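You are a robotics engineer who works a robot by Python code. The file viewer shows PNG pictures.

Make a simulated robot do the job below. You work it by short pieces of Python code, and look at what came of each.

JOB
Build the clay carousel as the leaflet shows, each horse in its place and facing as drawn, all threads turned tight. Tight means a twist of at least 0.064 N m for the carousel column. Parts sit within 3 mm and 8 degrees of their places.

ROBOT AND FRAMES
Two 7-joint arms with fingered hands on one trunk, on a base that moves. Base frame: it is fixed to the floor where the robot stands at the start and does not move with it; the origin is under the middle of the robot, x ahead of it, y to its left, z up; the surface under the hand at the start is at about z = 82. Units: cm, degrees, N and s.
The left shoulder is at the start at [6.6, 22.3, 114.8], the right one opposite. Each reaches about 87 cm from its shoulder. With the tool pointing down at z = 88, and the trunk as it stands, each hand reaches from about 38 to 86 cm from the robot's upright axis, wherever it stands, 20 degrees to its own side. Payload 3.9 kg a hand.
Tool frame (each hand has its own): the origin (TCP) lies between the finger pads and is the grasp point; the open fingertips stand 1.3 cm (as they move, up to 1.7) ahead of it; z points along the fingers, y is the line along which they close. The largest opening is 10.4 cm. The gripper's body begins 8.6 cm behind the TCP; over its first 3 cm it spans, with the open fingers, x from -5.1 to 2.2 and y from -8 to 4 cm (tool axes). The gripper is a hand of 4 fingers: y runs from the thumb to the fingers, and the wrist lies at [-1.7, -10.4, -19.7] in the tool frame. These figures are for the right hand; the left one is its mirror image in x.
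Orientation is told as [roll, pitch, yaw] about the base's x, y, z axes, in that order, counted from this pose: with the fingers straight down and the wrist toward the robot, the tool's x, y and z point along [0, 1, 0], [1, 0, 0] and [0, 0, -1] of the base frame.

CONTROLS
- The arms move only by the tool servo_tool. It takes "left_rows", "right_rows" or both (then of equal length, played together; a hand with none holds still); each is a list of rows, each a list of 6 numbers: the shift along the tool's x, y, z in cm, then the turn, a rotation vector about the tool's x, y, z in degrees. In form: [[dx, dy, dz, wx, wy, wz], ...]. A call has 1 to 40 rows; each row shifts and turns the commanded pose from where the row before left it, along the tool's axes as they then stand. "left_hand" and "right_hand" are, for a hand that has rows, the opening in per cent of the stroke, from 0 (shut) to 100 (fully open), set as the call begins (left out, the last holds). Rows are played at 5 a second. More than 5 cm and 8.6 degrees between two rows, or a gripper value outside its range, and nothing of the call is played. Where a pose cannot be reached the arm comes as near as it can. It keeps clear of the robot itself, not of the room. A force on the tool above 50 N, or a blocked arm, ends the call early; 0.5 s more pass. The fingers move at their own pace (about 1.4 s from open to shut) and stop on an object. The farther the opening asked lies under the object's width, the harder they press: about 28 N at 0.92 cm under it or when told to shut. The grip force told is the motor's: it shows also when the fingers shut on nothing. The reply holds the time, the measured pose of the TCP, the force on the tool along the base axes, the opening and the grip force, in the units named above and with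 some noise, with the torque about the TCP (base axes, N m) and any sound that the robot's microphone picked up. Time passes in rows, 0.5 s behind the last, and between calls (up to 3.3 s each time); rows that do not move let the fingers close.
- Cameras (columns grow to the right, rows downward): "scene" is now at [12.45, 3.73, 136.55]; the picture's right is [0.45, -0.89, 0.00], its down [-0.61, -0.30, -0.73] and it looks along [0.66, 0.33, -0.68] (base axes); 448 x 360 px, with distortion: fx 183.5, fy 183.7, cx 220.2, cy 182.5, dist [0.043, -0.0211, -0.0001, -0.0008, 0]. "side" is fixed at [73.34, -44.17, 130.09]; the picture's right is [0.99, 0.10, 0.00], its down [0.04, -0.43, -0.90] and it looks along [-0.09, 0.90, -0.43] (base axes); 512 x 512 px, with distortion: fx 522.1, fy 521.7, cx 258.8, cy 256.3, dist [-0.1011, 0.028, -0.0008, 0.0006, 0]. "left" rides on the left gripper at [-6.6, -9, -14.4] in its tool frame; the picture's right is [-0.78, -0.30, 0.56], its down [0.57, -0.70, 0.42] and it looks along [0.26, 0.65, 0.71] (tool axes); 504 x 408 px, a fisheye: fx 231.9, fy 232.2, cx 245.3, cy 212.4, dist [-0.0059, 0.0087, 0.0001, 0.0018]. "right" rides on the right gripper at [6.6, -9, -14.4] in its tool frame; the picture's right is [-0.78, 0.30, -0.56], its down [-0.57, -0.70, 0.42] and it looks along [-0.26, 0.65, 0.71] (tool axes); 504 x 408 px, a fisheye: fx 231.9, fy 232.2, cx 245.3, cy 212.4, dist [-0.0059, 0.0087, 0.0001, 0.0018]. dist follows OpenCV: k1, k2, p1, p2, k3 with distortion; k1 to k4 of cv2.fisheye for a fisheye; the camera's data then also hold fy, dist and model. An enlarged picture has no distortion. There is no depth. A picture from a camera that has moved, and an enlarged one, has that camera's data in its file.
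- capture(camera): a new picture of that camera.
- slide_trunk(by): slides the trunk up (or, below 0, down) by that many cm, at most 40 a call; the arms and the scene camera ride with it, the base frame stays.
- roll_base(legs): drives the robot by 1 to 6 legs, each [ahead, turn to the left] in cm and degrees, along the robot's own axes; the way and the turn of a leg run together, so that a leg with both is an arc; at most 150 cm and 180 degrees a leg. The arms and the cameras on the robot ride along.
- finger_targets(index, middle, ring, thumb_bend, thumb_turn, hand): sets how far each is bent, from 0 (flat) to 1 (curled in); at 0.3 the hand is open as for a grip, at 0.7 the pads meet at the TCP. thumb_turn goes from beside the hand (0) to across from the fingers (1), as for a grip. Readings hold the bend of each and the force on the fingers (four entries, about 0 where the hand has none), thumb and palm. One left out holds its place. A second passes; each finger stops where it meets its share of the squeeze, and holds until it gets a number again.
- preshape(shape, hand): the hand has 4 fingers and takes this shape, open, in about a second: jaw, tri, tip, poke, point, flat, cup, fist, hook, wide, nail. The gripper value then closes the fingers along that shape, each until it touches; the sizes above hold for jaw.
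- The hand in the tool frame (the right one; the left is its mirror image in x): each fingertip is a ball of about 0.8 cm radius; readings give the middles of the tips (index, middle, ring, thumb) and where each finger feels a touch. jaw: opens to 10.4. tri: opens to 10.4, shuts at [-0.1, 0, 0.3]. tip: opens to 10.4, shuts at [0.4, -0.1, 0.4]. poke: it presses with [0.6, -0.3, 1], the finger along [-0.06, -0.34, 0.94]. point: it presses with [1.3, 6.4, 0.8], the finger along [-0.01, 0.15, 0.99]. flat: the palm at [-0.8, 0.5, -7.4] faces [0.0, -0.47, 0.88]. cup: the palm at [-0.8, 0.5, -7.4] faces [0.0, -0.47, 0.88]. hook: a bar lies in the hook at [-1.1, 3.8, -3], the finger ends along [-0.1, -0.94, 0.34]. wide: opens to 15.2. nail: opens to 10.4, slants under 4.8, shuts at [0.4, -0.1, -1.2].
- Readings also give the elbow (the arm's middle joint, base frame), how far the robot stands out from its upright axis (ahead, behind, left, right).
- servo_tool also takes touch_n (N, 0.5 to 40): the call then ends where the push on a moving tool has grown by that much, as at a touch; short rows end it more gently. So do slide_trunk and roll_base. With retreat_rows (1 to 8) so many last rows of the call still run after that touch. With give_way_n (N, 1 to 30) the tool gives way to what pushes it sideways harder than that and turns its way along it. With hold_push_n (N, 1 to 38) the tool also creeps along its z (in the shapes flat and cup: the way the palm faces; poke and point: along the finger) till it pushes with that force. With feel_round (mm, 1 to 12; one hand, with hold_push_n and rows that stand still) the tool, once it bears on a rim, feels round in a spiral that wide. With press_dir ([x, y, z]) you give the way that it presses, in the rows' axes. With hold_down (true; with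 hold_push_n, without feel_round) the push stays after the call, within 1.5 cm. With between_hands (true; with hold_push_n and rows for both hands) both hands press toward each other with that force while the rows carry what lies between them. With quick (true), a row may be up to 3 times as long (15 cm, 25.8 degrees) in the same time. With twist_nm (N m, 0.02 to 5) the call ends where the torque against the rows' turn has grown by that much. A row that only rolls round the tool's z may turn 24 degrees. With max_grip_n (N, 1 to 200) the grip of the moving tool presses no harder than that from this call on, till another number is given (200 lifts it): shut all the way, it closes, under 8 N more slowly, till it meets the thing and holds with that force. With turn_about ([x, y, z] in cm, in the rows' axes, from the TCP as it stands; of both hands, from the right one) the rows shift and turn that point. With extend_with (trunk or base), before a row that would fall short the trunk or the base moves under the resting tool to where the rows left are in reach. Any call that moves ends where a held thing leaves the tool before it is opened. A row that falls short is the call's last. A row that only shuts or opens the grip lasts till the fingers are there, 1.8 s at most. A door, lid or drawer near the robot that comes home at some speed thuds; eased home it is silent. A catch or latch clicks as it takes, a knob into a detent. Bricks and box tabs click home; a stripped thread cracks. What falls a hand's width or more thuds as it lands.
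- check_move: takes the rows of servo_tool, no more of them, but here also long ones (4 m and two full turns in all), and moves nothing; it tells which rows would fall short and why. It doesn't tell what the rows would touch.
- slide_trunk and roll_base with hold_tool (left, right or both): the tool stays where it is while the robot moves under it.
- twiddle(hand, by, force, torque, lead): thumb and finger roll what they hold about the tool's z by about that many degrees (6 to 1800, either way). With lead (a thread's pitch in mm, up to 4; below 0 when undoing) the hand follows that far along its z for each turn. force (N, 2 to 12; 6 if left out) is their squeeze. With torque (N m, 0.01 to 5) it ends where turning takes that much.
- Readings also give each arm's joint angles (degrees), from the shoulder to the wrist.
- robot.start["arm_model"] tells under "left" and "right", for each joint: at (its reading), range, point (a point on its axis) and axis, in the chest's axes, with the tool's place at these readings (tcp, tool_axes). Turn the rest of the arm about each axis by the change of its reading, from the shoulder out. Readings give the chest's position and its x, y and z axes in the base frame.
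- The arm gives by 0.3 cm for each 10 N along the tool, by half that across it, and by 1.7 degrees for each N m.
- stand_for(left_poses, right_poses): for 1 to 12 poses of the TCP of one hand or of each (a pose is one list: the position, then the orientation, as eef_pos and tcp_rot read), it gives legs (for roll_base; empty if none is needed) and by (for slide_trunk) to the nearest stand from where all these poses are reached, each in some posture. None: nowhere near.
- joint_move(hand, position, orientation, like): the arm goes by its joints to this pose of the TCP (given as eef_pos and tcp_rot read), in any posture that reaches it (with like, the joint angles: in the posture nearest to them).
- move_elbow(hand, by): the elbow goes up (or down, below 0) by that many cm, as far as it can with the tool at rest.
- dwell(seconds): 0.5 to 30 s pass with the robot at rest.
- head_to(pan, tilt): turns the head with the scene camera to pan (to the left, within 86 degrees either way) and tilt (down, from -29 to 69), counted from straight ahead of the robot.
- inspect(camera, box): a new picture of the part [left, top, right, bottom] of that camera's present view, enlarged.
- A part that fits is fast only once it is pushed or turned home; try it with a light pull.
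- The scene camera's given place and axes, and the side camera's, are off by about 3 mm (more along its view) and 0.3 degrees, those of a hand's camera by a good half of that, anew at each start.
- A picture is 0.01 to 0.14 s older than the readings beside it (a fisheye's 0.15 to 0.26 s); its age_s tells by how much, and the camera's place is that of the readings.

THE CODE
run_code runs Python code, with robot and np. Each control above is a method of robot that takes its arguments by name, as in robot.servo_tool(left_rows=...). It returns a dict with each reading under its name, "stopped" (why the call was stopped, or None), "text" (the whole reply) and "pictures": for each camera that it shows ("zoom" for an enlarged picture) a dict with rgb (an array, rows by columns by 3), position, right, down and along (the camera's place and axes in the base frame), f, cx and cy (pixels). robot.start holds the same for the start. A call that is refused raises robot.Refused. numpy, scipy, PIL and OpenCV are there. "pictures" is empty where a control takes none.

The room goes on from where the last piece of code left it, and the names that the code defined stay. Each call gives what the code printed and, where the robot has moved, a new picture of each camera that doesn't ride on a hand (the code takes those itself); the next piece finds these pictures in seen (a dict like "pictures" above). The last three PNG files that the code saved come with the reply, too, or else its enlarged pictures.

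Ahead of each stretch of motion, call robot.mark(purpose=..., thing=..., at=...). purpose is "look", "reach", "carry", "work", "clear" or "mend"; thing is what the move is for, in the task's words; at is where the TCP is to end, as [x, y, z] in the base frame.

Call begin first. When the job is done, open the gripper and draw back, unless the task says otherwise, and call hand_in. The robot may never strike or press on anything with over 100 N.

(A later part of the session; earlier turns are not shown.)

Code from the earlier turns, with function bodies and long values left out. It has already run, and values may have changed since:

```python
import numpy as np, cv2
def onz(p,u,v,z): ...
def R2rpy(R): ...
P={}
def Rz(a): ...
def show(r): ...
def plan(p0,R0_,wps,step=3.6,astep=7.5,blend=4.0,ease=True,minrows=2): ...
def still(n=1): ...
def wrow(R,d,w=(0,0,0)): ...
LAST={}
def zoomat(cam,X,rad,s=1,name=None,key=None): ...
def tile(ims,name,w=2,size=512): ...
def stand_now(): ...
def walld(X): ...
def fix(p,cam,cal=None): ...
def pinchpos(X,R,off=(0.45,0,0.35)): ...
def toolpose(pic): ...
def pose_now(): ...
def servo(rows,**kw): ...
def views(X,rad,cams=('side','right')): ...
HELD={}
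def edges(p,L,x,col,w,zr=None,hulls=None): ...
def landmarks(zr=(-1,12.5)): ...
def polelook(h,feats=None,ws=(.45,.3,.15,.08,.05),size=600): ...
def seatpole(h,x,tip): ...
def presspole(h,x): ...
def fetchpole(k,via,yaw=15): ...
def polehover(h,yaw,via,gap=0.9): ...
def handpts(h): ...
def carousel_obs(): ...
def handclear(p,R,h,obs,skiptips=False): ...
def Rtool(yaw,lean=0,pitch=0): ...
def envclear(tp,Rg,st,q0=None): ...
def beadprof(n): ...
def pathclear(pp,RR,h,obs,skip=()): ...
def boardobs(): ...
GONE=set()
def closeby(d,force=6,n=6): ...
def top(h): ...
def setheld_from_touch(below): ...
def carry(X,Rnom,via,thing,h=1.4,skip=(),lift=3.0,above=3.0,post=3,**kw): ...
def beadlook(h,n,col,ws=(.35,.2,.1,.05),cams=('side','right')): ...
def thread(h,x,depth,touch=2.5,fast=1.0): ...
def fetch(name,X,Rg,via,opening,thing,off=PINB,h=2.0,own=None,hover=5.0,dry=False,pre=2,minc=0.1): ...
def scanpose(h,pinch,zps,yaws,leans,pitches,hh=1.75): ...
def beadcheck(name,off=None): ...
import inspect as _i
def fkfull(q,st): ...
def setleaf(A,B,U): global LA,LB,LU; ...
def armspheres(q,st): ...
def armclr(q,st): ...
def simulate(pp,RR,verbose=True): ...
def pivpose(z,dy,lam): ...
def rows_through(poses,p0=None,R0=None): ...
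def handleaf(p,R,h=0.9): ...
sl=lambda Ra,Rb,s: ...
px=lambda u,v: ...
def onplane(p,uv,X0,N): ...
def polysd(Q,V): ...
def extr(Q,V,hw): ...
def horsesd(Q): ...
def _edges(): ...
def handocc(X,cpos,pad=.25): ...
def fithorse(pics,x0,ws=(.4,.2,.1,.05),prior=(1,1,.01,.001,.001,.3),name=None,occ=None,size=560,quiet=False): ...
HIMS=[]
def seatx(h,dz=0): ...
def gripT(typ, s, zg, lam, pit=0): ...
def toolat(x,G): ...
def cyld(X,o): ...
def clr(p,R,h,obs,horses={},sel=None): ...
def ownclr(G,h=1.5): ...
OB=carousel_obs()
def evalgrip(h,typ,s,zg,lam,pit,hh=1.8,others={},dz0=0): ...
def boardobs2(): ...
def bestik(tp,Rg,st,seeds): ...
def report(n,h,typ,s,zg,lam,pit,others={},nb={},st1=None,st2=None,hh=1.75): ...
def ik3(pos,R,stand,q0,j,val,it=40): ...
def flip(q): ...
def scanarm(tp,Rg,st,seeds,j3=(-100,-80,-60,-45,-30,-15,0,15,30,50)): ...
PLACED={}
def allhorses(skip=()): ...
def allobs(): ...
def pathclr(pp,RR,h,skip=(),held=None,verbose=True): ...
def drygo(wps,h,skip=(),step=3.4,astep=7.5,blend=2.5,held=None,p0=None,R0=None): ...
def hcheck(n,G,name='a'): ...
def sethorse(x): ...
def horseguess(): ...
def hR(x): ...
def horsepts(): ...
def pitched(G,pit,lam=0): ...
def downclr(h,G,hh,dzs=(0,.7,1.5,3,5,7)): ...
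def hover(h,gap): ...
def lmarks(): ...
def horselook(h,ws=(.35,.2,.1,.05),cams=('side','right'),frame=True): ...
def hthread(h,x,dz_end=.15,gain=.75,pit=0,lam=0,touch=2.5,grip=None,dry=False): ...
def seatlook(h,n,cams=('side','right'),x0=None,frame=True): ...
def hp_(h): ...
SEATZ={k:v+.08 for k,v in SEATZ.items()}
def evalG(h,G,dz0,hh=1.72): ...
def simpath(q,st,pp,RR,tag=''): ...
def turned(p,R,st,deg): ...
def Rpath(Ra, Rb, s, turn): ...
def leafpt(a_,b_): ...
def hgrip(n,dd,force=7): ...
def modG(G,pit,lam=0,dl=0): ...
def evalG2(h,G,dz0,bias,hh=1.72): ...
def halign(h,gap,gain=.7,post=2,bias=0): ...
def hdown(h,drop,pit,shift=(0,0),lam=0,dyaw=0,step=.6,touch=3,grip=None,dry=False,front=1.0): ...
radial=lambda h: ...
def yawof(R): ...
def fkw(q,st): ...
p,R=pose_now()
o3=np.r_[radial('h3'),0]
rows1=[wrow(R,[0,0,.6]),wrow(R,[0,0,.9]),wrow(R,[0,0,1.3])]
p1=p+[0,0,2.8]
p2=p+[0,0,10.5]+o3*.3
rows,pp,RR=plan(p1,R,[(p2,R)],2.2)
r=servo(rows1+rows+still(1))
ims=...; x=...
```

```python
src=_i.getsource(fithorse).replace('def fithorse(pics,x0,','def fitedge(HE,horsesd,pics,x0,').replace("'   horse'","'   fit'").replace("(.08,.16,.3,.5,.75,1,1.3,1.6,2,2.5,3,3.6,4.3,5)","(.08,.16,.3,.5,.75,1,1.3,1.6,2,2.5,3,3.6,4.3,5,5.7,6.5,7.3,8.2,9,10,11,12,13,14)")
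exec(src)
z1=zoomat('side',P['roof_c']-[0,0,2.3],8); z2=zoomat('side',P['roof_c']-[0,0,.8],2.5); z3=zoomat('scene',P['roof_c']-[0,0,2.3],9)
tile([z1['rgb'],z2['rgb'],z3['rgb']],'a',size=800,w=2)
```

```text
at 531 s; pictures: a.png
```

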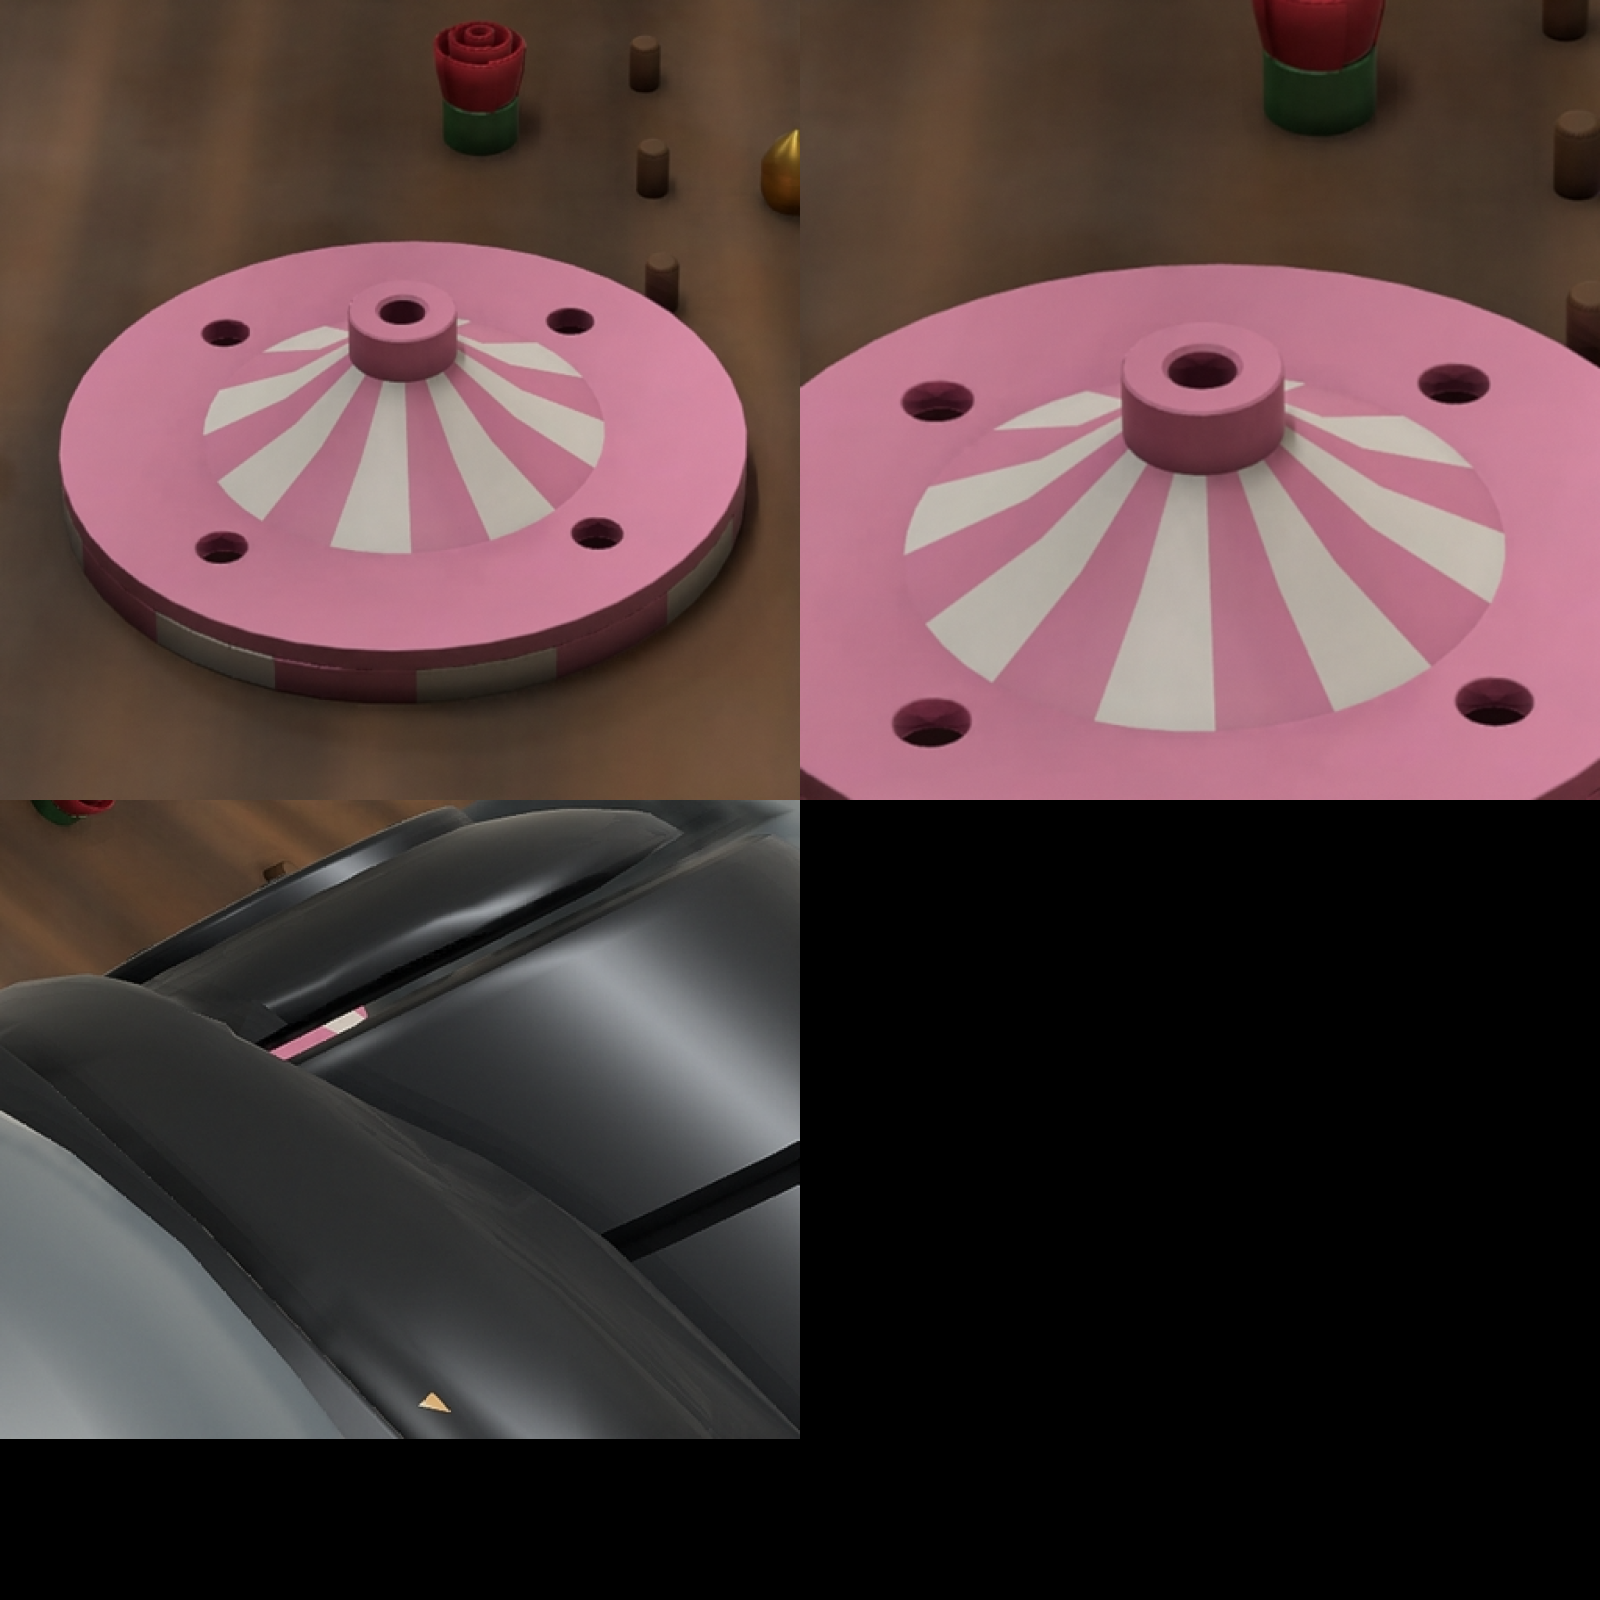

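```python
RPROF=np.array([[-1,-.5],[6.7,-.5],[6.7,-1.3],[7.03,-1.3],[7.03,-.5],[7.1,-.5],[7.1,0],[4.15,0],[2.3,.75],[1.1,1.8],[1.1,2.8],[-1,2.8]])
def roofsd(Q): return polysd(np.c_[np.hypot(Q[:,0],Q[:,1]),Q[:,2]],RPROF)
def ring(c,r_,z,n): t=np.linspace(0,2*np.pi,n,endpoint=False); return np.c_[c[0]+r_*np.cos(t),c[1]+r_*np.sin(t),np.full(n,z),-np.sin(t),np.cos(t),np.zeros(n)]
RE=np.vstack([ring((0,0),7.1,0,160),ring((0,0),7.03,-1.3,120),ring((0,0),1.08,2.8,40),ring((0,0),.46,2.79,24),ring((0,0),1.1,1.8,30)]+[ring((5.2*np.cos(a_),5.2*np.sin(a_)),.5,0,36) for a_ in np.arange(4)*np.pi/2])
XR=fitedge(RE,roofsd,[fix(z1,'side')],np.r_[P['roof_c'][:2],84.21,0,0,np.radians(54.5)],ws=(.3,.15,.08),prior=(1,1,.003,.001,.001,.2),name='a',size=900)
st=stand_now(); p,R=pose_now(); qn=np.array(LAST['r']['right_joint angles'])
PIN2=np.array([.38,-.1,.34])
for yaw in (0,15,30):
    Rg=Rtool(yaw,2,-2); tg=pinchpos(XR[:3]+[0,0,2.35],Rg,PIN2); print(yaw,tg)
    _,pp,RR=plan(p,R,[(p+[0,-3,2],R),(np.array([70,42,101.]),sl(R,Rg,.4)),(tg+[0,2,7],Rg),(tg,Rg)]); q=simpath(qn,st,pp,RR,'pick')
    Rc=Rz(6.2)@Rg; tc=pinchpos(P['c']+[0,0,14.9+.5+2.35+.5],Rc,PIN2)
    _,pp,RR=plan(tg,Rg,[(tg+[0,0,6],Rg),(np.array([67,45,105.]),Rc),(tc+[0,0,2],Rc),(tc-[0,0,4.9],Rc)]); q=simpath(q,st,pp,RR,'place')
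```

```text
fit [64.28 20.09 83.61] tilt [-0.1  0.1] head 54.2 n [433] med 0.017
0 [64.37 19.7  86.29]
   pick leaf 9.5 cap wall 7.5 margin 1 err 0.00 [-62  22  26 105  12 -32  61] elb [ 24.   6. 120.]
   place leaf 2.6 cap wall 11.0 margin 1 err 0.00 [ -8  72 -13 104  26 -73  95] elb [ 50.  26. 123.]
15 [64.47 19.73 86.29]
   pick leaf 9.6 cap wall 7.5 margin 1 err 0.00 [-63  22  30 105  34 -26  30] elb [ 24.   6. 121.]
   place leaf 3.3 cap wall 10.8 margin 1 err 0.00 [-14  68  -4 104  26 -63  78] elb [ 48.  24. 122.]
30 [64.55 19.79 86.29]
   pick leaf 9.5 cap wall 7.5 margin 1 err 0.00 [-63  26  34 103  64 -26  -6] elb [ 26.   6. 122.]
   place leaf 4.7 cap wall 10.3 margin 1 err 0.00 [-18  68   0 104  33 -53  60] elb [ 48.  23. 122.]
at 531 s; pictures: a.png
```

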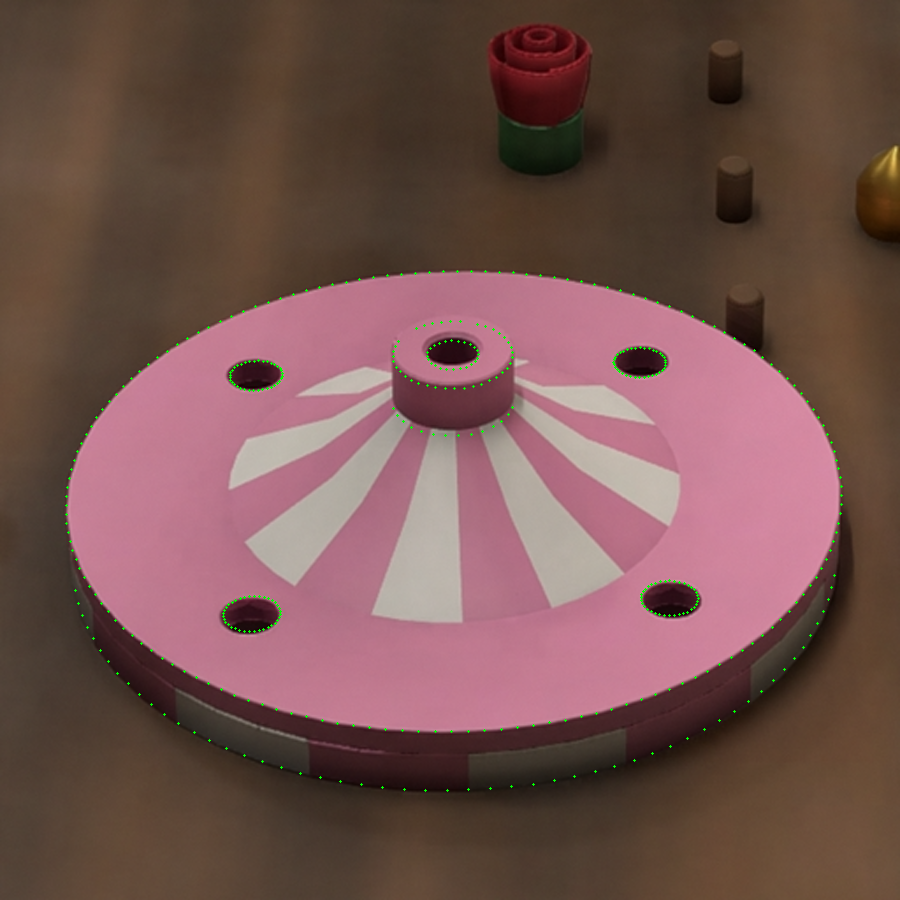

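```python
f1=fix(z1,'side'); f2=fix(z2,'side'); k=512/800
hp4=np.array([onz(f2,(u-800)*k,v*k,84.21) for u,v in ((1454,384),(937.5,401),(931.5,722),(1494.5,702))]); c4=hp4.mean(0); print(hp4,c4,np.linalg.norm(hp4-c4,axis=1),np.degrees(np.arctan2(*(hp4-c4)[:,[1,0]].T))%90)
for u,v in ((60,450),(747,438),(403,241),(400,651)): print('rim',np.linalg.norm(onz(f1,u*k,v*k,84.21)-c4))
def zat(f,u,v,r_):
    zs=np.arange(82,88,.01); d=[abs(np.linalg.norm((onz(f,u*k,v*k,z)-c4)[:2])-r_) for z in zs]; return zs[int(np.argmin(d))]-84.21
print('hub top',zat(f2,403,368,0),'hub base',zat(f2,403,474,1.1),'hub top edge',zat(f2,403,414,1.1),'skirt',zat(f1,400,703,6.95),'disc',zat(f1,400,668,7.0))
print('hub r',np.linalg.norm(onz(f2,322*k,400*k,86.6)-onz(f2,484*k,400*k,86.6))/2)
```

```text
[[67.43 23.43 84.21]
 [60.19 22.26 84.21]
 [61.37 15.03 84.21]
 [68.61 16.2  84.21]] [64.4  19.23 84.21] [5.18 5.19 5.18 5.19] [54.21 54.25 54.17 54.24]
rim 6.965123807649244
rim 6.999257416203236
rim 6.997983184343248
rim 7.003707374108923
hub top 2.8800000000026102 hub base 1.9400000000021294 hub top edge 1.390000000001848 skirt -1.2699999999995129 disc -0.39999999999906777
hub r 1.0874201957269582
at 531 s; pictures: none, as the robot has not moved
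```

```python
RPROF=np.array([[-1,-.4],[6.65,-.4],[6.65,-1.3],[6.95,-1.3],[6.95,-.4],[7.0,-.4],[7.0,0],[4.1,0],[2.3,.8],[1.1,1.93],[1.1,2.88],[-1,2.88]])
RE=np.vstack([ring((0,0),7.0,0,160),ring((0,0),6.95,-1.28,120),ring((0,0),1.06,2.88,40),ring((0,0),1.1,1.93,30)]+[ring((5.2*np.cos(a_),5.2*np.sin(a_)),.5,0,36) for a_ in np.arange(4)*np.pi/2])
XR=np.r_[c4,0,0,np.radians(54.22)]; P['roof_c']=c4+[0,0,2.88]
p,R=pose_now(); qn=np.array(LAST['r']['right_joint angles'])
for dg in (-22,-28):
    pa,Ra,st2=turned(p,R,st,dg); print('turn',dg,pa,min(armclr(qn,turned(p,R,st,a_)[2])[0] for a_ in np.linspace(0,dg,8)),min(min(clr(*turned(p,R,st,a_)[:2],1.7,OB,PLACED).values()) for a_ in np.linspace(0,dg,30)))
    yaw=30; Rg=Rtool(yaw,2,-2); tg=pinchpos(XR[:3]+[0,0,2.45],Rg,PIN2)
    _,pp,RR=plan(pa,Ra,[(tg+[0,2,7],Rg),(tg,Rg)]); q=simpath(qn,st2,pp,RR,'pick')
    Rc=Rz(6.2)@Rg; tc=pinchpos(P['c']+[0,0,14.9+.4+2.45+.5],Rc,PIN2)
    _,pp,RR=plan(tg,Rg,[(tg+[0,0,6],Rg),(np.array([67,45,105.]),Rc),(tc+[0,0,2],Rc),(tc-[0,0,4.9],Rc)]); q=simpath(q,st2,pp,RR,'place'); pl,Rl=tc-[0,0,4.9],Rc
    for n,h,z in (('rose','c',101),('finA','h2',97),('finB','h1',97),('finC','h3',97),('finD','h4',97)):
        Rg=Rtool(50,3); tg=np.r_[P[n][:2],84]; tc=np.r_[P[h][:2],z]
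        _,pp,RR=plan(pl,Rl,[(pl+[0,-2,5],Rl),(np.array([67,45,101.]),Rg),(tg+[0,0,6],Rg),(tg,Rg)]); q=simpath(q,st2,pp,RR,n)
        _,pp,RR=plan(tg,Rg,[(tg+[0,0,6],Rg),(np.array([67,48,102.]),Rg),(tc+[0,0,4],Rg),(tc,Rg)]); q=simpath(q,st2,pp,RR,'   '+h); pl,Rl=tc,Rg
```

```text
turn -22 [76.56 30.51 99.34] 10.85313762113657 2.2895225670921198
   pick leaf 18.8 cap wall 6.0 margin 1 err 0.09 [-54  68   1 100  15  -9  65] elb [ 33.  -2. 128.]
   place leaf 11.0 cam wall 10.3 margin 1 err 16.86 [-65 146  22  84  14  -9 149] elb [ 47.  26. 146.]
   rose leaf 9.6 cam wall 10.3 margin 1 err 24.83 [-65 129  17  91 -73 -23 171] elb [ 47.  17. 144.]
      c leaf 9.8 cam wall 9.9 margin 1 err 24.98 [-65 146  29  85  42  -1 105] elb [ 47.  27. 146.]
   finA leaf 10.4 cam wall 9.8 margin 1 err 28.90 [-65 146   4  93 111  38  25] elb [ 47.  25. 146.]
      h2 leaf 10.9 cam wall 5.6 margin 1 err 28.87 [-65 146  28  76 139   2  22] elb [ 47.  27. 146.]
   finB leaf 10.4 cam wall 5.6 margin 1 err 26.73 [  5 106 -83 115 109  28 -15] elb [ 45.   8. 138.]
      h1 leaf 10.4 cam wall 12.9 margin 1 err 23.61 [-65 146  18  91 163  13   4] elb [ 47.  26. 146.]
   finC leaf 10.2 cam wall 5.5 margin 1 err 26.51 [-47 111   4  80 163 -13 -86] elb [ 45.  10. 142.]
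      h3 leaf 10.1 fore wall 5.7 margin 12 err 0.00 [ 37  65 -50  82  57 -41  34] elb [ 50.  22. 124.]
   finD leaf 10.1 fore wall 5.7 margin 1 err 0.12 [ 10  66 -15  18 128 -56 -81] elb [ 46.  14. 121.]
      h4 leaf 4.0 cap wall 5.8 margin 7 err 0.03 [ 25  70 -45 100  44 -44  48] elb [ 49.  18. 124.]
turn -28 [75.86 22.53 99.34] 10.85313762113657 2.2895225670921198
   pick leaf 23.3 cap wall 7.0 margin 8 err 0.00 [-43  76  -9  98   7  -9  77] elb [ 34.  -3. 128.]
   place leaf 11.0 cam wall 10.3 margin 1 err 22.43 [-65 146  27  83  19  -9 143] elb [ 46.  22. 146.]
   rose leaf 11.1 cam wall 10.3 margin 1 err 26.94 [-65 134  22  91 -71 -20 171] elb [ 46.  15. 145.]
      c leaf 11.1 cam wall 9.9 margin 1 err 27.20 [-65 146  33  83  50  -2  97] elb [ 46.  22. 146.]
   finA leaf 12.6 cam wall 9.8 margin 1 err 29.30 [-65 146   8  90 109  35  27] elb [ 46.  21. 146.]
      h2 leaf 12.9 cam wall 5.9 margin 1 err 32.50 [-65 146  31  75 151   2  11] elb [ 46.  22. 146.]
   finB leaf 12.4 cam wall 5.9 margin 1 err 32.50 [ -4 103 -64 115 118  18 -27] elb [ 42.   3. 137.]
      h1 leaf 12.0 cam wall 13.0 margin 1 err 29.41 [-65 146  20  91 163  14   3] elb [ 46.  21. 146.]
   finC leaf 12.9 cam wall 6.0 margin 1 err 39.60 [-65 116  42  76 163 -15 -86] elb [ 43.   8. 143.]
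      h3 leaf 13.4 cam wall 5.7 margin 1 err 39.62 [-65 146  30  78 115   4  37] elb [ 46.  22. 146.]
   finD leaf 13.0 cam wall 5.7 margin 1 err 40.09 [-65 116  40  71 163 -19 -92] elb [ 43.   8. 143.]
      h4 leaf 13.2 cam wall 5.8 margin 1 err 40.26 [-65 146  24  89 163   9  -4] elb [ 46.  21. 146.]
at 531 s; pictures: none, as the robot has not moved
```

```python
dg=-26; pa,Ra,st2=turned(p,R,st,dg); st3=(*st2[:3],st2[3]-9)
Rg=Rtool(30,2,-2); tg=pinchpos(XR[:3]+[0,0,2.45],Rg,PIN2); pj=tg+[0,0,15]
for j2 in (45,55,62):
    qj,e=ik3(pj,Rg,st2,np.array([-25,55,10,112,45,-55,30.]),1,j2,80); qs=np.linspace(qn,qj,11); W_=[fkw(q_,st2) for q_ in qs]
    print(j2,round(e,2),qj.round(),'path',[w[0].round().tolist() for w in W_[::2]],'wall %.1f'%min(min(walld(w[0])[0],armclr(q_,st2)[2]) for w,q_ in zip(W_,qs)),'leaf %.1f'%min(armclr(q_,st2)[0] for q_ in qs))
qj,e=ik3(pj,Rg,st2,np.array([-25,55,10,112,45,-55,30.]),1,55,80)
_,pp,RR=plan(tg+[0,0,6],Rg,[(tg,Rg)]); q=simpath(qj,st3,pp,RR,'pick')
Rc=Rz(6.4)@Rg; tc=pinchpos(P['c']+[0,0,14.9+.4+2.45+.5],Rc,PIN2)
_,pp,RR=plan(tg,Rg,[(tg+[0,0,6],Rg),(np.array([67,45,105.]),Rc),(tc+[0,0,2],Rc),(tc-[0,0,4.9],Rc)]); q=simpath(q,st3,pp,RR,'place'); pl,Rl=tc-[0,0,4.9],Rc
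for n,h,z,y1,y2 in (('rose','c',101,35,35),('finA','h2',97,40,40),('finB','h1',97,55,65),('finC','h3',97,25,35),('finD','h4',97,25,55)):
    R1=Rtool(y1,3); R2=Rtool(y2,3); t1=np.r_[P[n][:2],84]; t2=np.r_[P[h][:2],z]
    _,pp,RR=plan(pl,Rl,[(pl+[0,-2,5],Rl),(np.array([67,45,101.]),Rl),(t1+[0,0,6],R1),(t1,R1)]); q=simpath(q,st3,pp,RR,n)
    _,pp,RR=plan(t1,R1,[(t1+[0,0,6],R1),(np.array([67,48,102.]),R2),(t2+[0,0,4],R2),(t2,R2)]); q=simpath(q,st3,pp,RR,'   '+h); pl,Rl=t2,R2
```

```text
45 0.0 [-46.  45.  36. 123.  55. -55.  11.] path [[76.0, 25.0, 100.0], [72.0, 29.0, 97.0], [68.0, 30.0, 97.0], [66.0, 28.0, 97.0], [65.0, 25.0, 99.0], [65.0, 19.0, 102.0]] wall 6.6 leaf 21.0
55 0.0 [-56.  55.  35. 123.  58. -44.  18.] path [[76.0, 25.0, 100.0], [72.0, 28.0, 97.0], [68.0, 28.0, 96.0], [66.0, 26.0, 97.0], [65.0, 23.0, 99.0], [65.0, 19.0, 102.0]] wall 6.6 leaf 21.6
62 0.0 [-63.  62.  35. 122.  58. -36.  24.] path [[76.0, 25.0, 100.0], [72.0, 27.0, 97.0], [69.0, 27.0, 96.0], [67.0, 25.0, 97.0], [65.0, 22.0, 99.0], [65.0, 19.0, 102.0]] wall 6.6 leaf 22.0
   pick leaf 28.6 cam wall 19.2 margin 10 err 0.00 [-51  54  24 117  51 -38  19] elb [ 26.  -4. 115.]
   place leaf 4.4 fore wall 10.3 margin 12 err 0.00 [ 41  60 -43  95  41 -64  55] elb [ 49.  22. 115.]
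   rose leaf 4.4 fore wall 10.3 margin 23 err 0.00 [  6 105 -62 107 -16 -11 127] elb [ 44.   6. 129.]
      c leaf 6.7 fore wall 10.2 margin 22 err 0.00 [ 45  62 -44  96  46 -67  56] elb [ 50.  23. 117.]
   finA leaf 6.7 fore wall 10.1 margin 24 err 0.00 [ -9  94 -35  99  55 -12  45] elb [ 43.   5. 124.]
      h2 leaf 4.9 fore wall 7.1 margin 27 err 0.00 [ 50  51 -46  78  46 -60  45] elb [ 49.  28. 115.]
   finB leaf 4.9 fore wall 7.1 margin 1 err 0.16 [  78  130 -146  124   67    7    7] elb [ 35.   0. 133.]
      h1 leaf 8.7 cam wall 12.8 margin 1 err 13.36 [-65 146  29  81  16  12 122] elb [ 46.  23. 137.]
   finC leaf 8.4 cam wall 6.6 margin 1 err 13.36 [-24  89 -25  67 -20  17 124] elb [ 41.   2. 123.]
      h3 leaf 9.5 cam wall 6.0 margin 1 err 14.51 [-65 146  18  72  -6  10 171] elb [ 46.  23. 137.]
   finD leaf 9.3 cam wall 6.0 margin 1 err 14.51 [  54  100 -127   77   65   20   60] elb [ 46.   8. 129.]
      h4 leaf 5.3 cam wall 6.4 margin 1 err 0.97 [ 109   73 -145   87  -41   11  170] elb [ 49.  25. 137.]
at 531 s; pictures: none, as the robot has not moved
```

```python
for j6 in (-60,-68,-75):
    qj,e=ik3(pj,Rg,st2,np.array([-35,35,25,122,45,-68,10.]),5,j6,80); qs=np.linspace(qn,qj,11); W_=[fkw(q_,st2) for q_ in qs]
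    print(j6,round(e,2),qj.round(),fkfull(qj,st2)[0][3].round(),'path',[w[0].round().tolist() for w in W_[::2]],'wall %.1f'%min(min(walld(w[0])[0],armclr(q_,st2)[2]) for w,q_ in zip(W_,qs)))
qj,e=ik3(pj,Rg,st2,np.array([-35,35,25,122,45,-68,10.]),5,-66,80)
_,pp,RR=plan(tg+[0,0,6],Rg,[(tg,Rg)]); q=simpath(qj,st3,pp,RR,'pick')
_,pp,RR=plan(tg,Rg,[(tg+[0,0,6],Rg),(np.array([67,45,105.]),Rc),(tc+[0,0,2],Rc),(tc-[0,0,4.9],Rc)]); q=simpath(q,st3,pp,RR,'place'); pl,Rl=tc-[0,0,4.9],Rc
for n,h,z,y1,y2 in (('rose','c',101,35,35),('finA','h2',97,40,40),('finB','h1',97,55,65),('finC','h3',97,25,35),('finD','h4',97,25,55)):
    R1=Rtool(y1,3); R2=Rtool(y2,3); t1=np.r_[P[n][:2],84]; t2=np.r_[P[h][:2],z]
    _,pp,RR=plan(pl,Rl,[(pl+[0,-2,5],Rl),(np.array([67,45,101.]),Rl),(t1+[0,0,6],R1),(t1,R1)]); q=simpath(q,st3,pp,RR,n)
    _,pp,RR=plan(t1,R1,[(t1+[0,0,6],R1),(np.array([67,48,102.]),R2),(t2+[0,0,4],R2),(t2,R2)]); q=simpath(q,st3,pp,RR,'   '+h); pl,Rl=t2,R2
```

```text
-60 0.0 [-41.  40.  37. 123.  54. -60.   7.] [ 24.  -1. 117.] path [[76.0, 25.0, 100.0], [71.0, 29.0, 97.0], [68.0, 31.0, 97.0], [66.0, 29.0, 98.0], [65.0, 25.0, 99.0], [65.0, 19.0, 102.0]] wall 6.6
-68 0.0 [-34.  32.  39. 123.  50. -68.   1.] [ 23.   2. 113.] path [[76.0, 25.0, 100.0], [71.0, 30.0, 98.0], [68.0, 32.0, 98.0], [66.0, 31.0, 99.0], [65.0, 26.0, 100.0], [65.0, 19.0, 102.0]] wall 6.6
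-75 0.0 [-27.  25.  42. 123.  46. -75.  -5.] [ 23.   6. 110.] path [[76.0, 25.0, 100.0], [72.0, 31.0, 98.0], [68.0, 33.0, 99.0], [67.0, 32.0, 100.0], [66.0, 27.0, 101.0], [65.0, 19.0, 102.0]] wall 6.6
   pick leaf 28.6 cam wall 19.2 margin 21 err 0.00 [-35  31  33 117  47 -59  -1] elb [ 22.   2. 104.]
   place leaf 2.2 fore wall 10.3 margin 17 err 0.00 [ 32  43 -23  93  29 -74  42] elb [ 46.  25. 108.]
   rose leaf 2.2 fore wall 10.3 margin 22 err 0.00 [-26  44   9 114  36 -53  21] elb [ 30.   3. 105.]
      c leaf 4.3 fore wall 10.2 margin 22 err 0.00 [ 36  46 -24  93  34 -78  44] elb [ 47.  25. 110.]
   finA leaf 4.3 fore wall 10.1 margin 27 err 0.00 [-17  52  10  98  53 -50   5] elb [ 35.   5. 107.]
      h2 leaf 2.8 fore wall 7.1 margin 28 err 0.00 [ 44  41 -30  76  36 -67  37] elb [ 47.  30. 111.]
   finB leaf 2.8 fore wall 7.1 margin 12 err 0.00 [-53  38  29 124  71 -51 -26] elb [ 19.  -3. 111.]
      h1 leaf 4.0 fore wall 12.8 margin 12 err 0.00 [ 37  52 -33  93  55 -62  19] elb [ 48.  24. 112.]
   finC leaf 4.0 fore wall 6.6 margin 33 err 0.00 [-26  63  15  83  70 -39   2] elb [ 36.   1. 113.]
      h3 leaf 6.7 fore wall 6.0 margin 27 err 0.00 [ 38  56 -35  87  43 -64  46] elb [ 49.  23. 113.]
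   finD leaf 6.7 fore wall 6.0 margin 25 err 0.00 [-28  68  14  77  83 -36  -7] elb [ 37.   1. 115.]
      h4 leaf 5.1 cap wall 6.4 margin 27 err 0.00 [ 30  67 -34 103  55 -57  33] elb [ 48.  17. 116.]
at 531 s; pictures: none, as the robot has not moved
```

```python
Rg=Rtool(42,2,-2); tg=pinchpos(XR[:3]+[0,0,2.45],Rg,PIN2); pj=tg+[0,0,13]
robot.mark(purpose='reach',thing='roof',at=list(map(float,tg)))
r=robot.roll_base(legs=[[0,-26]]); LAST['r']=r; show(r); st2=stand_now(); print(st2)
qn=np.array(r['right_joint angles']); qj,e=ik3(pj,Rg,st2,np.array([-35,35,35,122,55,-68,-10.]),5,-66,80); qs=np.linspace(qn,qj,11); W_=[fkw(q_,st2) for q_ in qs]
print(e,qj.round(),[w[0].round().tolist() for w in W_[::2]])
assert e<.05 and min(w[0][2] for w in W_)>93 and max(w[0][1] for w in W_)<42
r=robot.joint_move(hand='right',position=list(map(float,pj)),orientation=list(map(float,R2rpy(Rg))),like=list(map(float,qj))); LAST['r']=r; show(r)
r=robot.slide_trunk(by=-7); LAST['r']=r; show(r); print(pose_now()[0],stand_now())
```

```text
stop: None | t 533.4 | pos [76.42 25.74 99.54] rot [  9.9  16.2 -72.4] | F [-0.6  0.5  0.5] M [ 0.   -0.03  0.02] | w 1.79 gf 0.1
   q [ -2.8  79.9 -12.4  95.2  56.6 -83.4 136.1] elb [ 44.13   6.35 127.3 ] chest z 133.22 ff [0.0, 0.0, 0.0, 0.0, 0.0, 0.0]
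   >> stops so far: 1
(-0.02, 32.7, np.float64(48.67717019275612), 18.489999999999995)
0.0018249555122957278 [-35.  35.  40. 118.  61. -66. -14.] [[76.0, 26.0, 100.0], [71.0, 30.0, 97.0], [68.0, 32.0, 97.0], [66.0, 30.0, 98.0], [65.0, 26.0, 99.0], [65.0, 19.0, 100.0]]
stop: None | t 536.6 | pos [ 64.67  18.88 100.01] rot [ 2.2 -2.2 41.9] | F [0.5 0.3 0.6] M [ 0.01  0.01 -0.01] | w 1.79 gf 0.1
   q [-35.7  35.3  39.6 118.5  62.  -65.2 -13.8] elb [ 24.04   0.67 114.55] chest z 133.17 ff [0.1, 0.1, 0.0, 0.0, 0.1, 0.0]
   >> stops so far: 1
stop: None | t 538.0 | pos [64.69 19.02 93.  ] rot [ 2.2 -2.1 41.8] | F [ 0.  -0.3 -0.2] M [-0.02 -0.01  0.  ] | w 1.79 gf 0.0
   q [-35.   34.7  39.7 118.3  61.5 -65.9 -14. ] elb [ 24.53   1.12 107.12] chest z 126.37 ff [0.1, 0.0, 0.0, 0.0, 0.1, 0.0]
   >> stops so far: 1
[64.71 18.99 93.04] (0.04, 32.76, np.float64(48.65669589479478), 11.64)
at 538 s; pictures: scene, side
```

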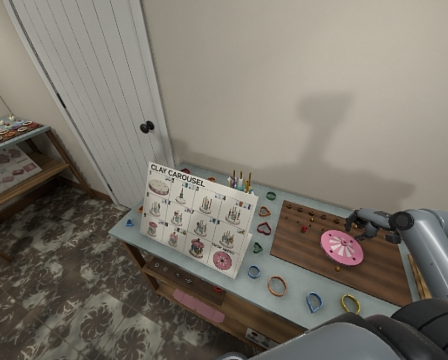

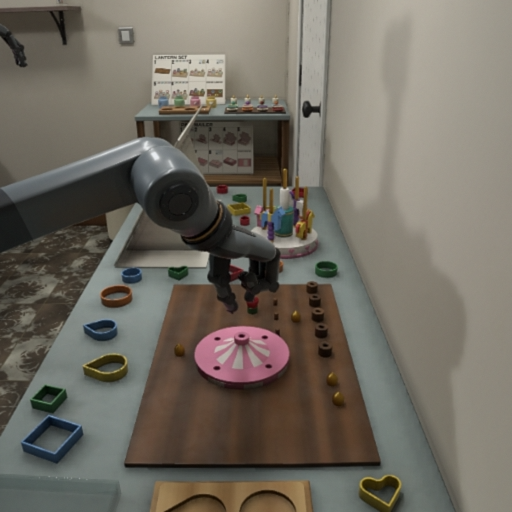

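```python
p,R=pose_now(); tg=pinchpos(XR[:3]+[0,0,2.5],Rg,PIN2)
rows,pp,RR=plan(p,R,[(tg+[0,0,1.4],Rg)],2.0)
r=servo(rows+still(2),right_hand=35); print(r['right_fingertips'])
def fitroof(pics,x0,ws=(.3,.15,.08),prior=(1,1,1,.1,.1,.2),name='a',size=560,**kw): return fitedge(RE,roofsd,pics,x0,ws=ws,prior=prior,name=name,size=size,**kw)
q=zoomat('right',XR[:3]+[0,0,1],8); xr=fitroof([fix(q,'right')],XR,name=None); i1=HIMS[0]
xs=fitroof(views(XR[:3]+[0,0,1],8,('side',)),XR,name=None,prior=(1,1,.002,.001,.001,.2)); i2=HIMS[0]
pt,Rt=toolpose(q); print('to go',pinchpos(xr[:3]+hR(xr)@[0,0,2.5],Rt,PIN2)-pt,'by side',tg-pose_now()[0])
tile([i1,i2],'a',size=700,w=2)
```

```text
stop: None | t 539.5 | pos [64.76 18.99 88.53] rot [ 1.7 -1.9 41.9] | F [ 0.  -0.1 -1. ] M [-0.02 -0.02  0.05] | w 3.58 gf 0.0
   q [-34.1  32.4  35.2 114.2  58.5 -61.2 -17.3] elb [ 23.46   1.95 106.44] chest z 126.37 ff [0.0, 0.0, 0.0, 0.1, 0.0, 0.0]
   >> right joints allow a turn about the tool's z of: [240.0, -180.0]
   >> stops so far: 1
   now [64.8  18.98 88.54] [ 1.73 -1.93 41.86]
[[0.89, 2.55, 0.4], [-1.04, -0.41, -4.55], [-2.96, -0.68, -5.42], [0.06, -2.62, 0.2]]
   fit [64.59 19.26 84.17] tilt [-0.1  0.1] head 54.2 n [305] med 0.001
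   fit [64.39 19.25 84.21] tilt [-0.   0.1] head 54.3 n [385] med 0.001
to go [ 0.06  0.06 -1.55] by side [-0.08  0.02 -1.5 ]
at 540 s; pictures: scene, side, a.png
```

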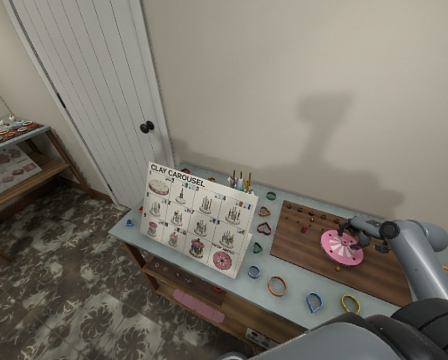

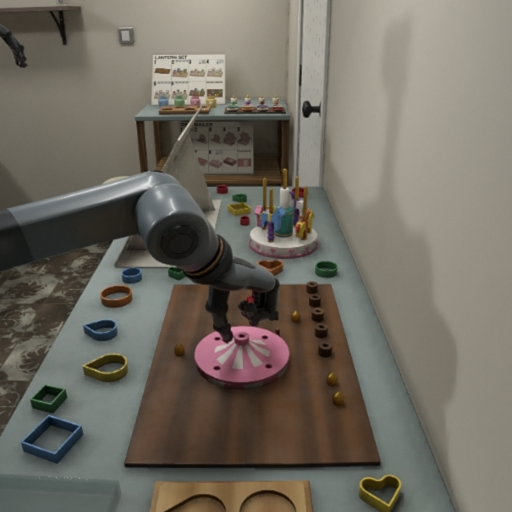

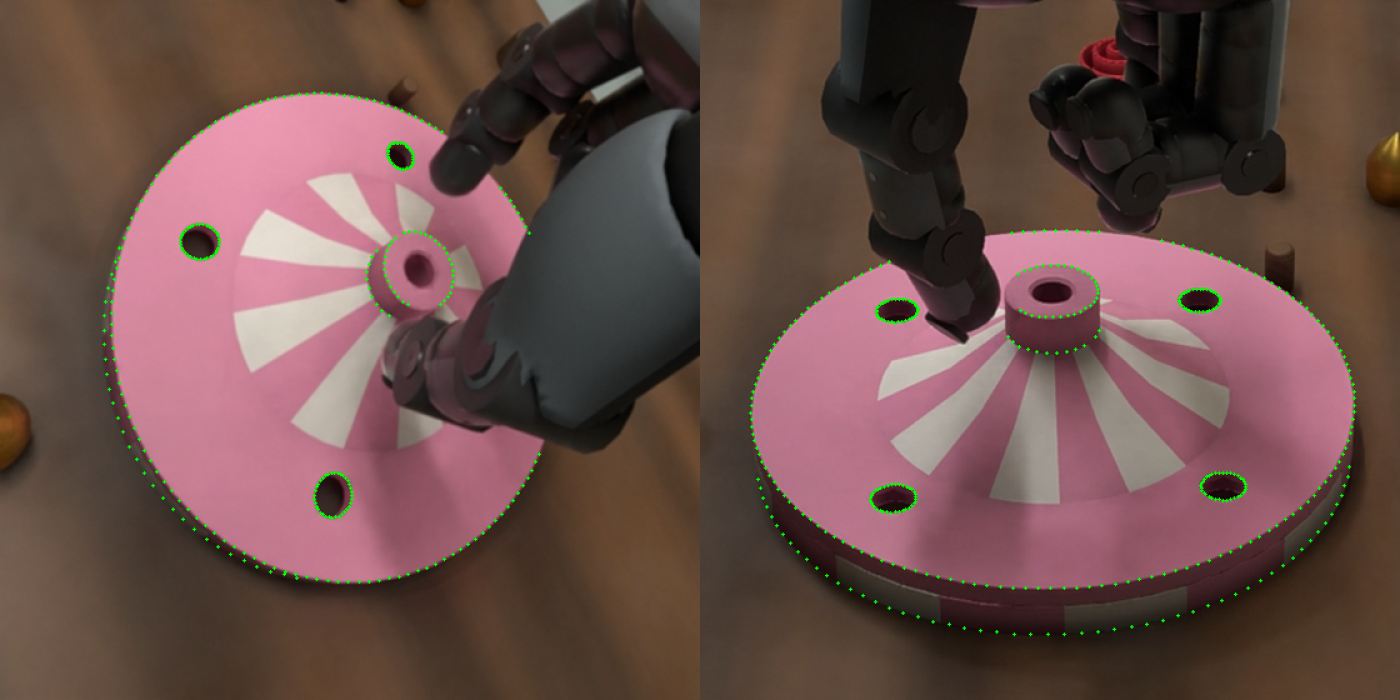

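```python
p,R=pose_now()
r=servo([wrow(R,[.04,.03,-.6]),wrow(R,[0,0,-.55]),wrow(R,[0,0,-.38])],touch_n=4)
r=servo(still(6),right_hand=0,max_grip_n=7); print(r['right_fingertips'],r.get('right_touch'),r.get('right_mean force'))
def setroof(x):
    p,R=pose_now(); HELD['Rh']=R.T@hR(x); HELD['th']=R.T@(x[:3]-p); G=(-HELD['Rh'].T@HELD['th'],HELD['Rh'].T); HELD['G']=G
    t=LAST['r']['right_fingertips']; print('   in part frame: index',(G[0]+G[1]@np.array(t[0])).round(2),'thumb',(G[0]+G[1]@np.array(t[3])).round(2),'tool z',G[1][:,2].round(3))
xr=fitroof(views(XR[:3]+[0,0,1],8,('right',)),xr,name=None); i1=HIMS[0]; setroof(xr)
tile([i1,zoomat('side',XR[:3]+[0,0,2.5],3)['rgb']],'a',size=700,w=2)
```

```text
stop: None | t 540.5 | pos [64.67 18.84 86.7 ] rot [ 1.6 -1.9 41.8] | F [-0.4  0.8  0.6] M [ 0.   -0.03  0.02] | w 3.58 gf 0.0
   q [-33.5  31.7  33.8 112.3  57.8 -59.5 -18.7] elb [ 23.67   2.42 105.79] chest z 126.37 ff [0.0, 0.0, 0.0, 0.0, 0.0, 0.0]
   >> right joints allow a turn about the tool's z of: [240.0, -180.0]
   >> stops so far: 1
   now [64.67 18.9  86.74] [ 1.62 -1.89 41.82]
stop: None | t 542.9 | pos [64.67 18.87 86.72] rot [ 1.6 -1.9 41.8] | F [-0.2  0.1  0.8] M [0.02 0.02 0.  ] | w 1.88 gf 7.3
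   q [-33.6  31.6  33.8 112.3  57.8 -59.4 -18.6] elb [ 23.67   2.42 105.79] chest z 126.37 ff [5.8, 0.0, 0.0, 0.1, 5.8, 0.0]
   >> right joints allow a turn about the tool's z of: [240.0, -180.0]
   >> stops so far: 1
   now [64.67 18.93 86.76] [ 1.62 -1.91 41.81]
[[0.84, 1.33, 0.34], [-1.08, -0.29, -5.71], [-2.98, -0.65, -6.38], [-0.01, -2.02, 0.17]] [[0.51, 0.79, 0.37], None, None, [-0.01, -1.24, 0.31]] [-0.03, 0.28, 0.15]
   fit [64.33 19.03 84.07] tilt [-0.   0.2] head 54.9 n [286] med 0.002
   in part frame: index [1.61 0.18 2.42] thumb [-1.85  0.11  2.45] tool z [ 0.04  0.02 -1.  ]
at 543 s; pictures: scene, side, a.png
```

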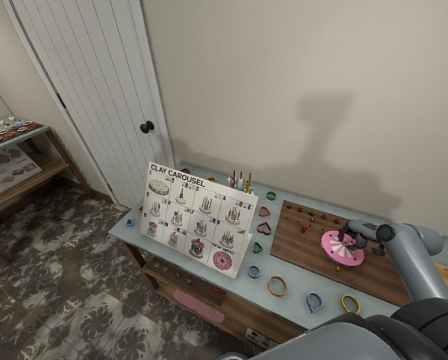

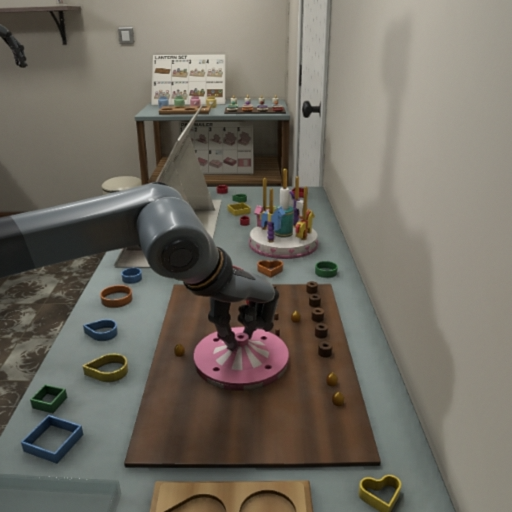

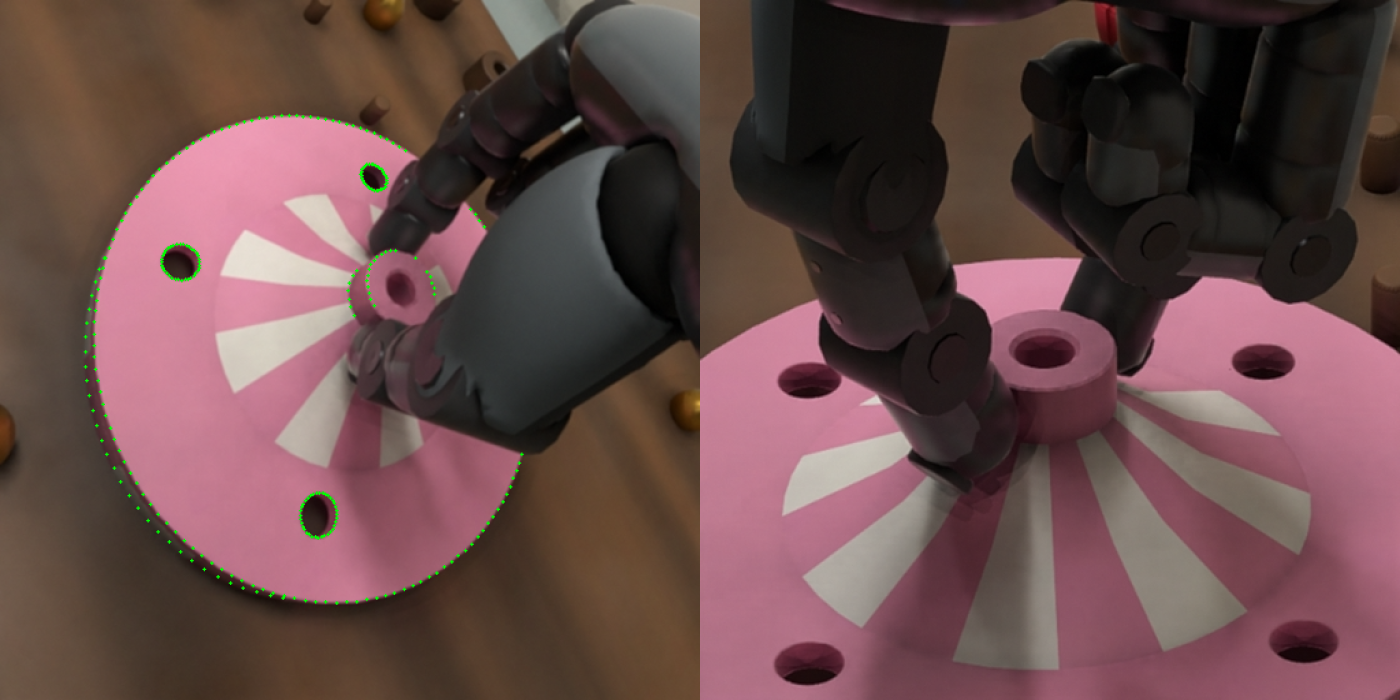

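```python
HELD['name']='roof'; GONE.add('roof') if isinstance(GONE,set) else GONE.append('roof')
p,R=pose_now(); robot.mark(purpose='carry',thing='roof',at=list(map(float,P['c']+[0,0,14])))
r=servo(still(2)+[wrow(R,[0,0,.4]),wrow(R,[0,0,.7]),wrow(R,[0,0,1.0]),wrow(R,[0,0,.9])]+still(2),right_hand=0,max_grip_n=11); print(r['right_fingertips'],r.get('right_touch'),r.get('right_mean force'))
g=horseguess(); xr=fitroof(views(g[:3]+[0,0,1],8,('right',)),g,name=None); i1=HIMS[0]; setroof(xr)
xs=fitroof(views(g[:3]+[0,0,1],8,('side',)),xr,name=None); tile([i1,HIMS[0]],'a',size=600,w=2)
```

```text
stop: None | t 544.8 | pos [64.68 19.01 89.88] rot [ 1.6 -1.9 41.8] | F [-0.6 -0.2 -1.8] M [0.   0.02 0.02] | w 1.58 gf 10.6
   q [-34.5  33.2  36.5 115.6  59.2 -62.5 -16.1] elb [ 23.66   1.58 106.61] chest z 126.37 ff [9.1, 0.0, 0.0, 0.0, 8.9, 0.0]
   >> right joints allow a turn about the tool's z of: [240.0, -180.0]
   >> stops so far: 1
   now [64.72 18.97 89.9 ] [ 1.69 -1.86 41.83]
[[0.73, 1.17, 0.47], [-1.1, -0.17, -5.74], [-3.08, -0.41, -6.39], [-0.02, -1.78, 0.23]] [[0.5, 0.82, 0.38], None, None, [-0.08, -1.23, 0.23]] [0.03, 0.14, -1.01]
   fit [64.47 18.93 87.14] tilt [0.9 1.3] head 55.9 n [275] med 0.001
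   in part frame: index [1.44 0.26 2.39] thumb [-1.61  0.24  2.43] tool z [ 0.07  0.02 -1.  ]
   fit [64.43 19.06 87.12] tilt [0.3 0.9] head 56.8 n [355] med 0.001
at 545 s; pictures: scene, side, a.png
```

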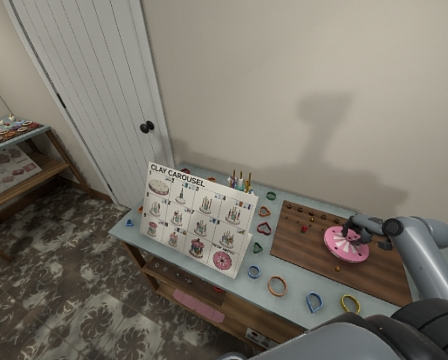

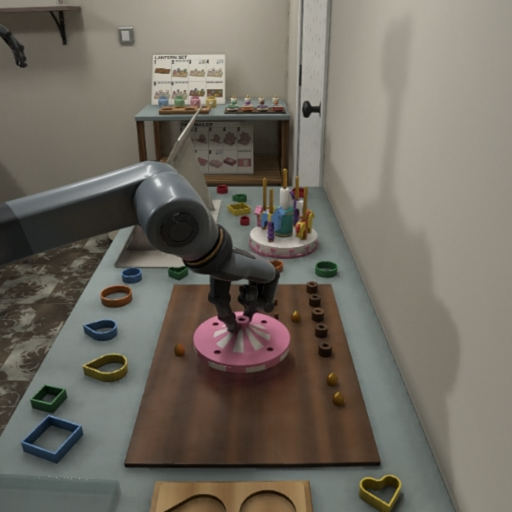

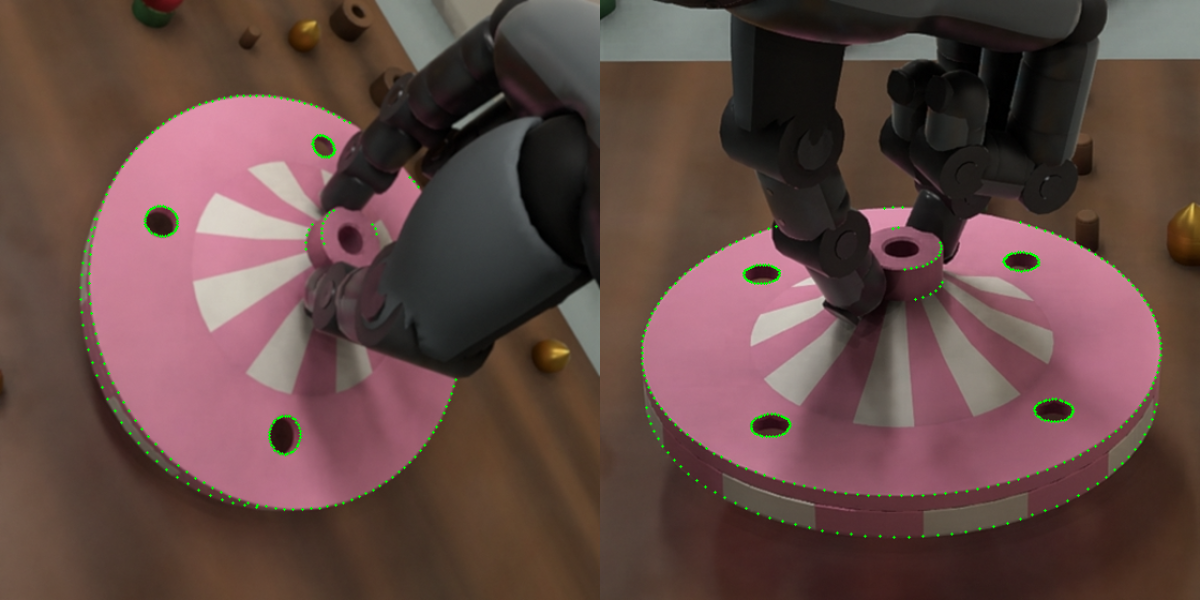

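```python
r=robot.dwell(seconds=2.0); LAST['r']=r; print(r['right_fingertips'],r.get('right_touch'),r['right_finger forces'])
g=horseguess(); xr=fitroof(views(g[:3]+[0,0,1],8,('right',)),g,name=None,ws=(.3,.2,.1)); i1=HIMS[0]; setroof(xr)
xs=fitroof(views(g[:3]+[0,0,1],8,('side',)),xs,name=None); tile([i1,HIMS[0]],'a',size=600,w=2)
```

```text
[[0.79, 1.18, 0.58], [-1.1, -0.17, -5.74], [-3.08, -0.41, -6.39], [-0.06, -1.96, 0.18]] [[0.63, 0.79, 0.37], None, None, [-0.12, -1.18, 0.37]] [9.4, 0.0, 0.0, 0.0, 9.3, 0.1]
   fit [64.48 18.87 87.11] tilt [1.1 2. ] head 57.1 n [283] med 0.001
   in part frame: index [1.5  0.31 2.32] thumb [-1.77  0.31  2.47] tool z [ 0.08  0.02 -1.  ]
   fit [64.42 18.99 87.1 ] tilt [0.8 1.8] head 57.2 n [357] med 0.001
at 547 s; pictures: scene, side, a.png
```

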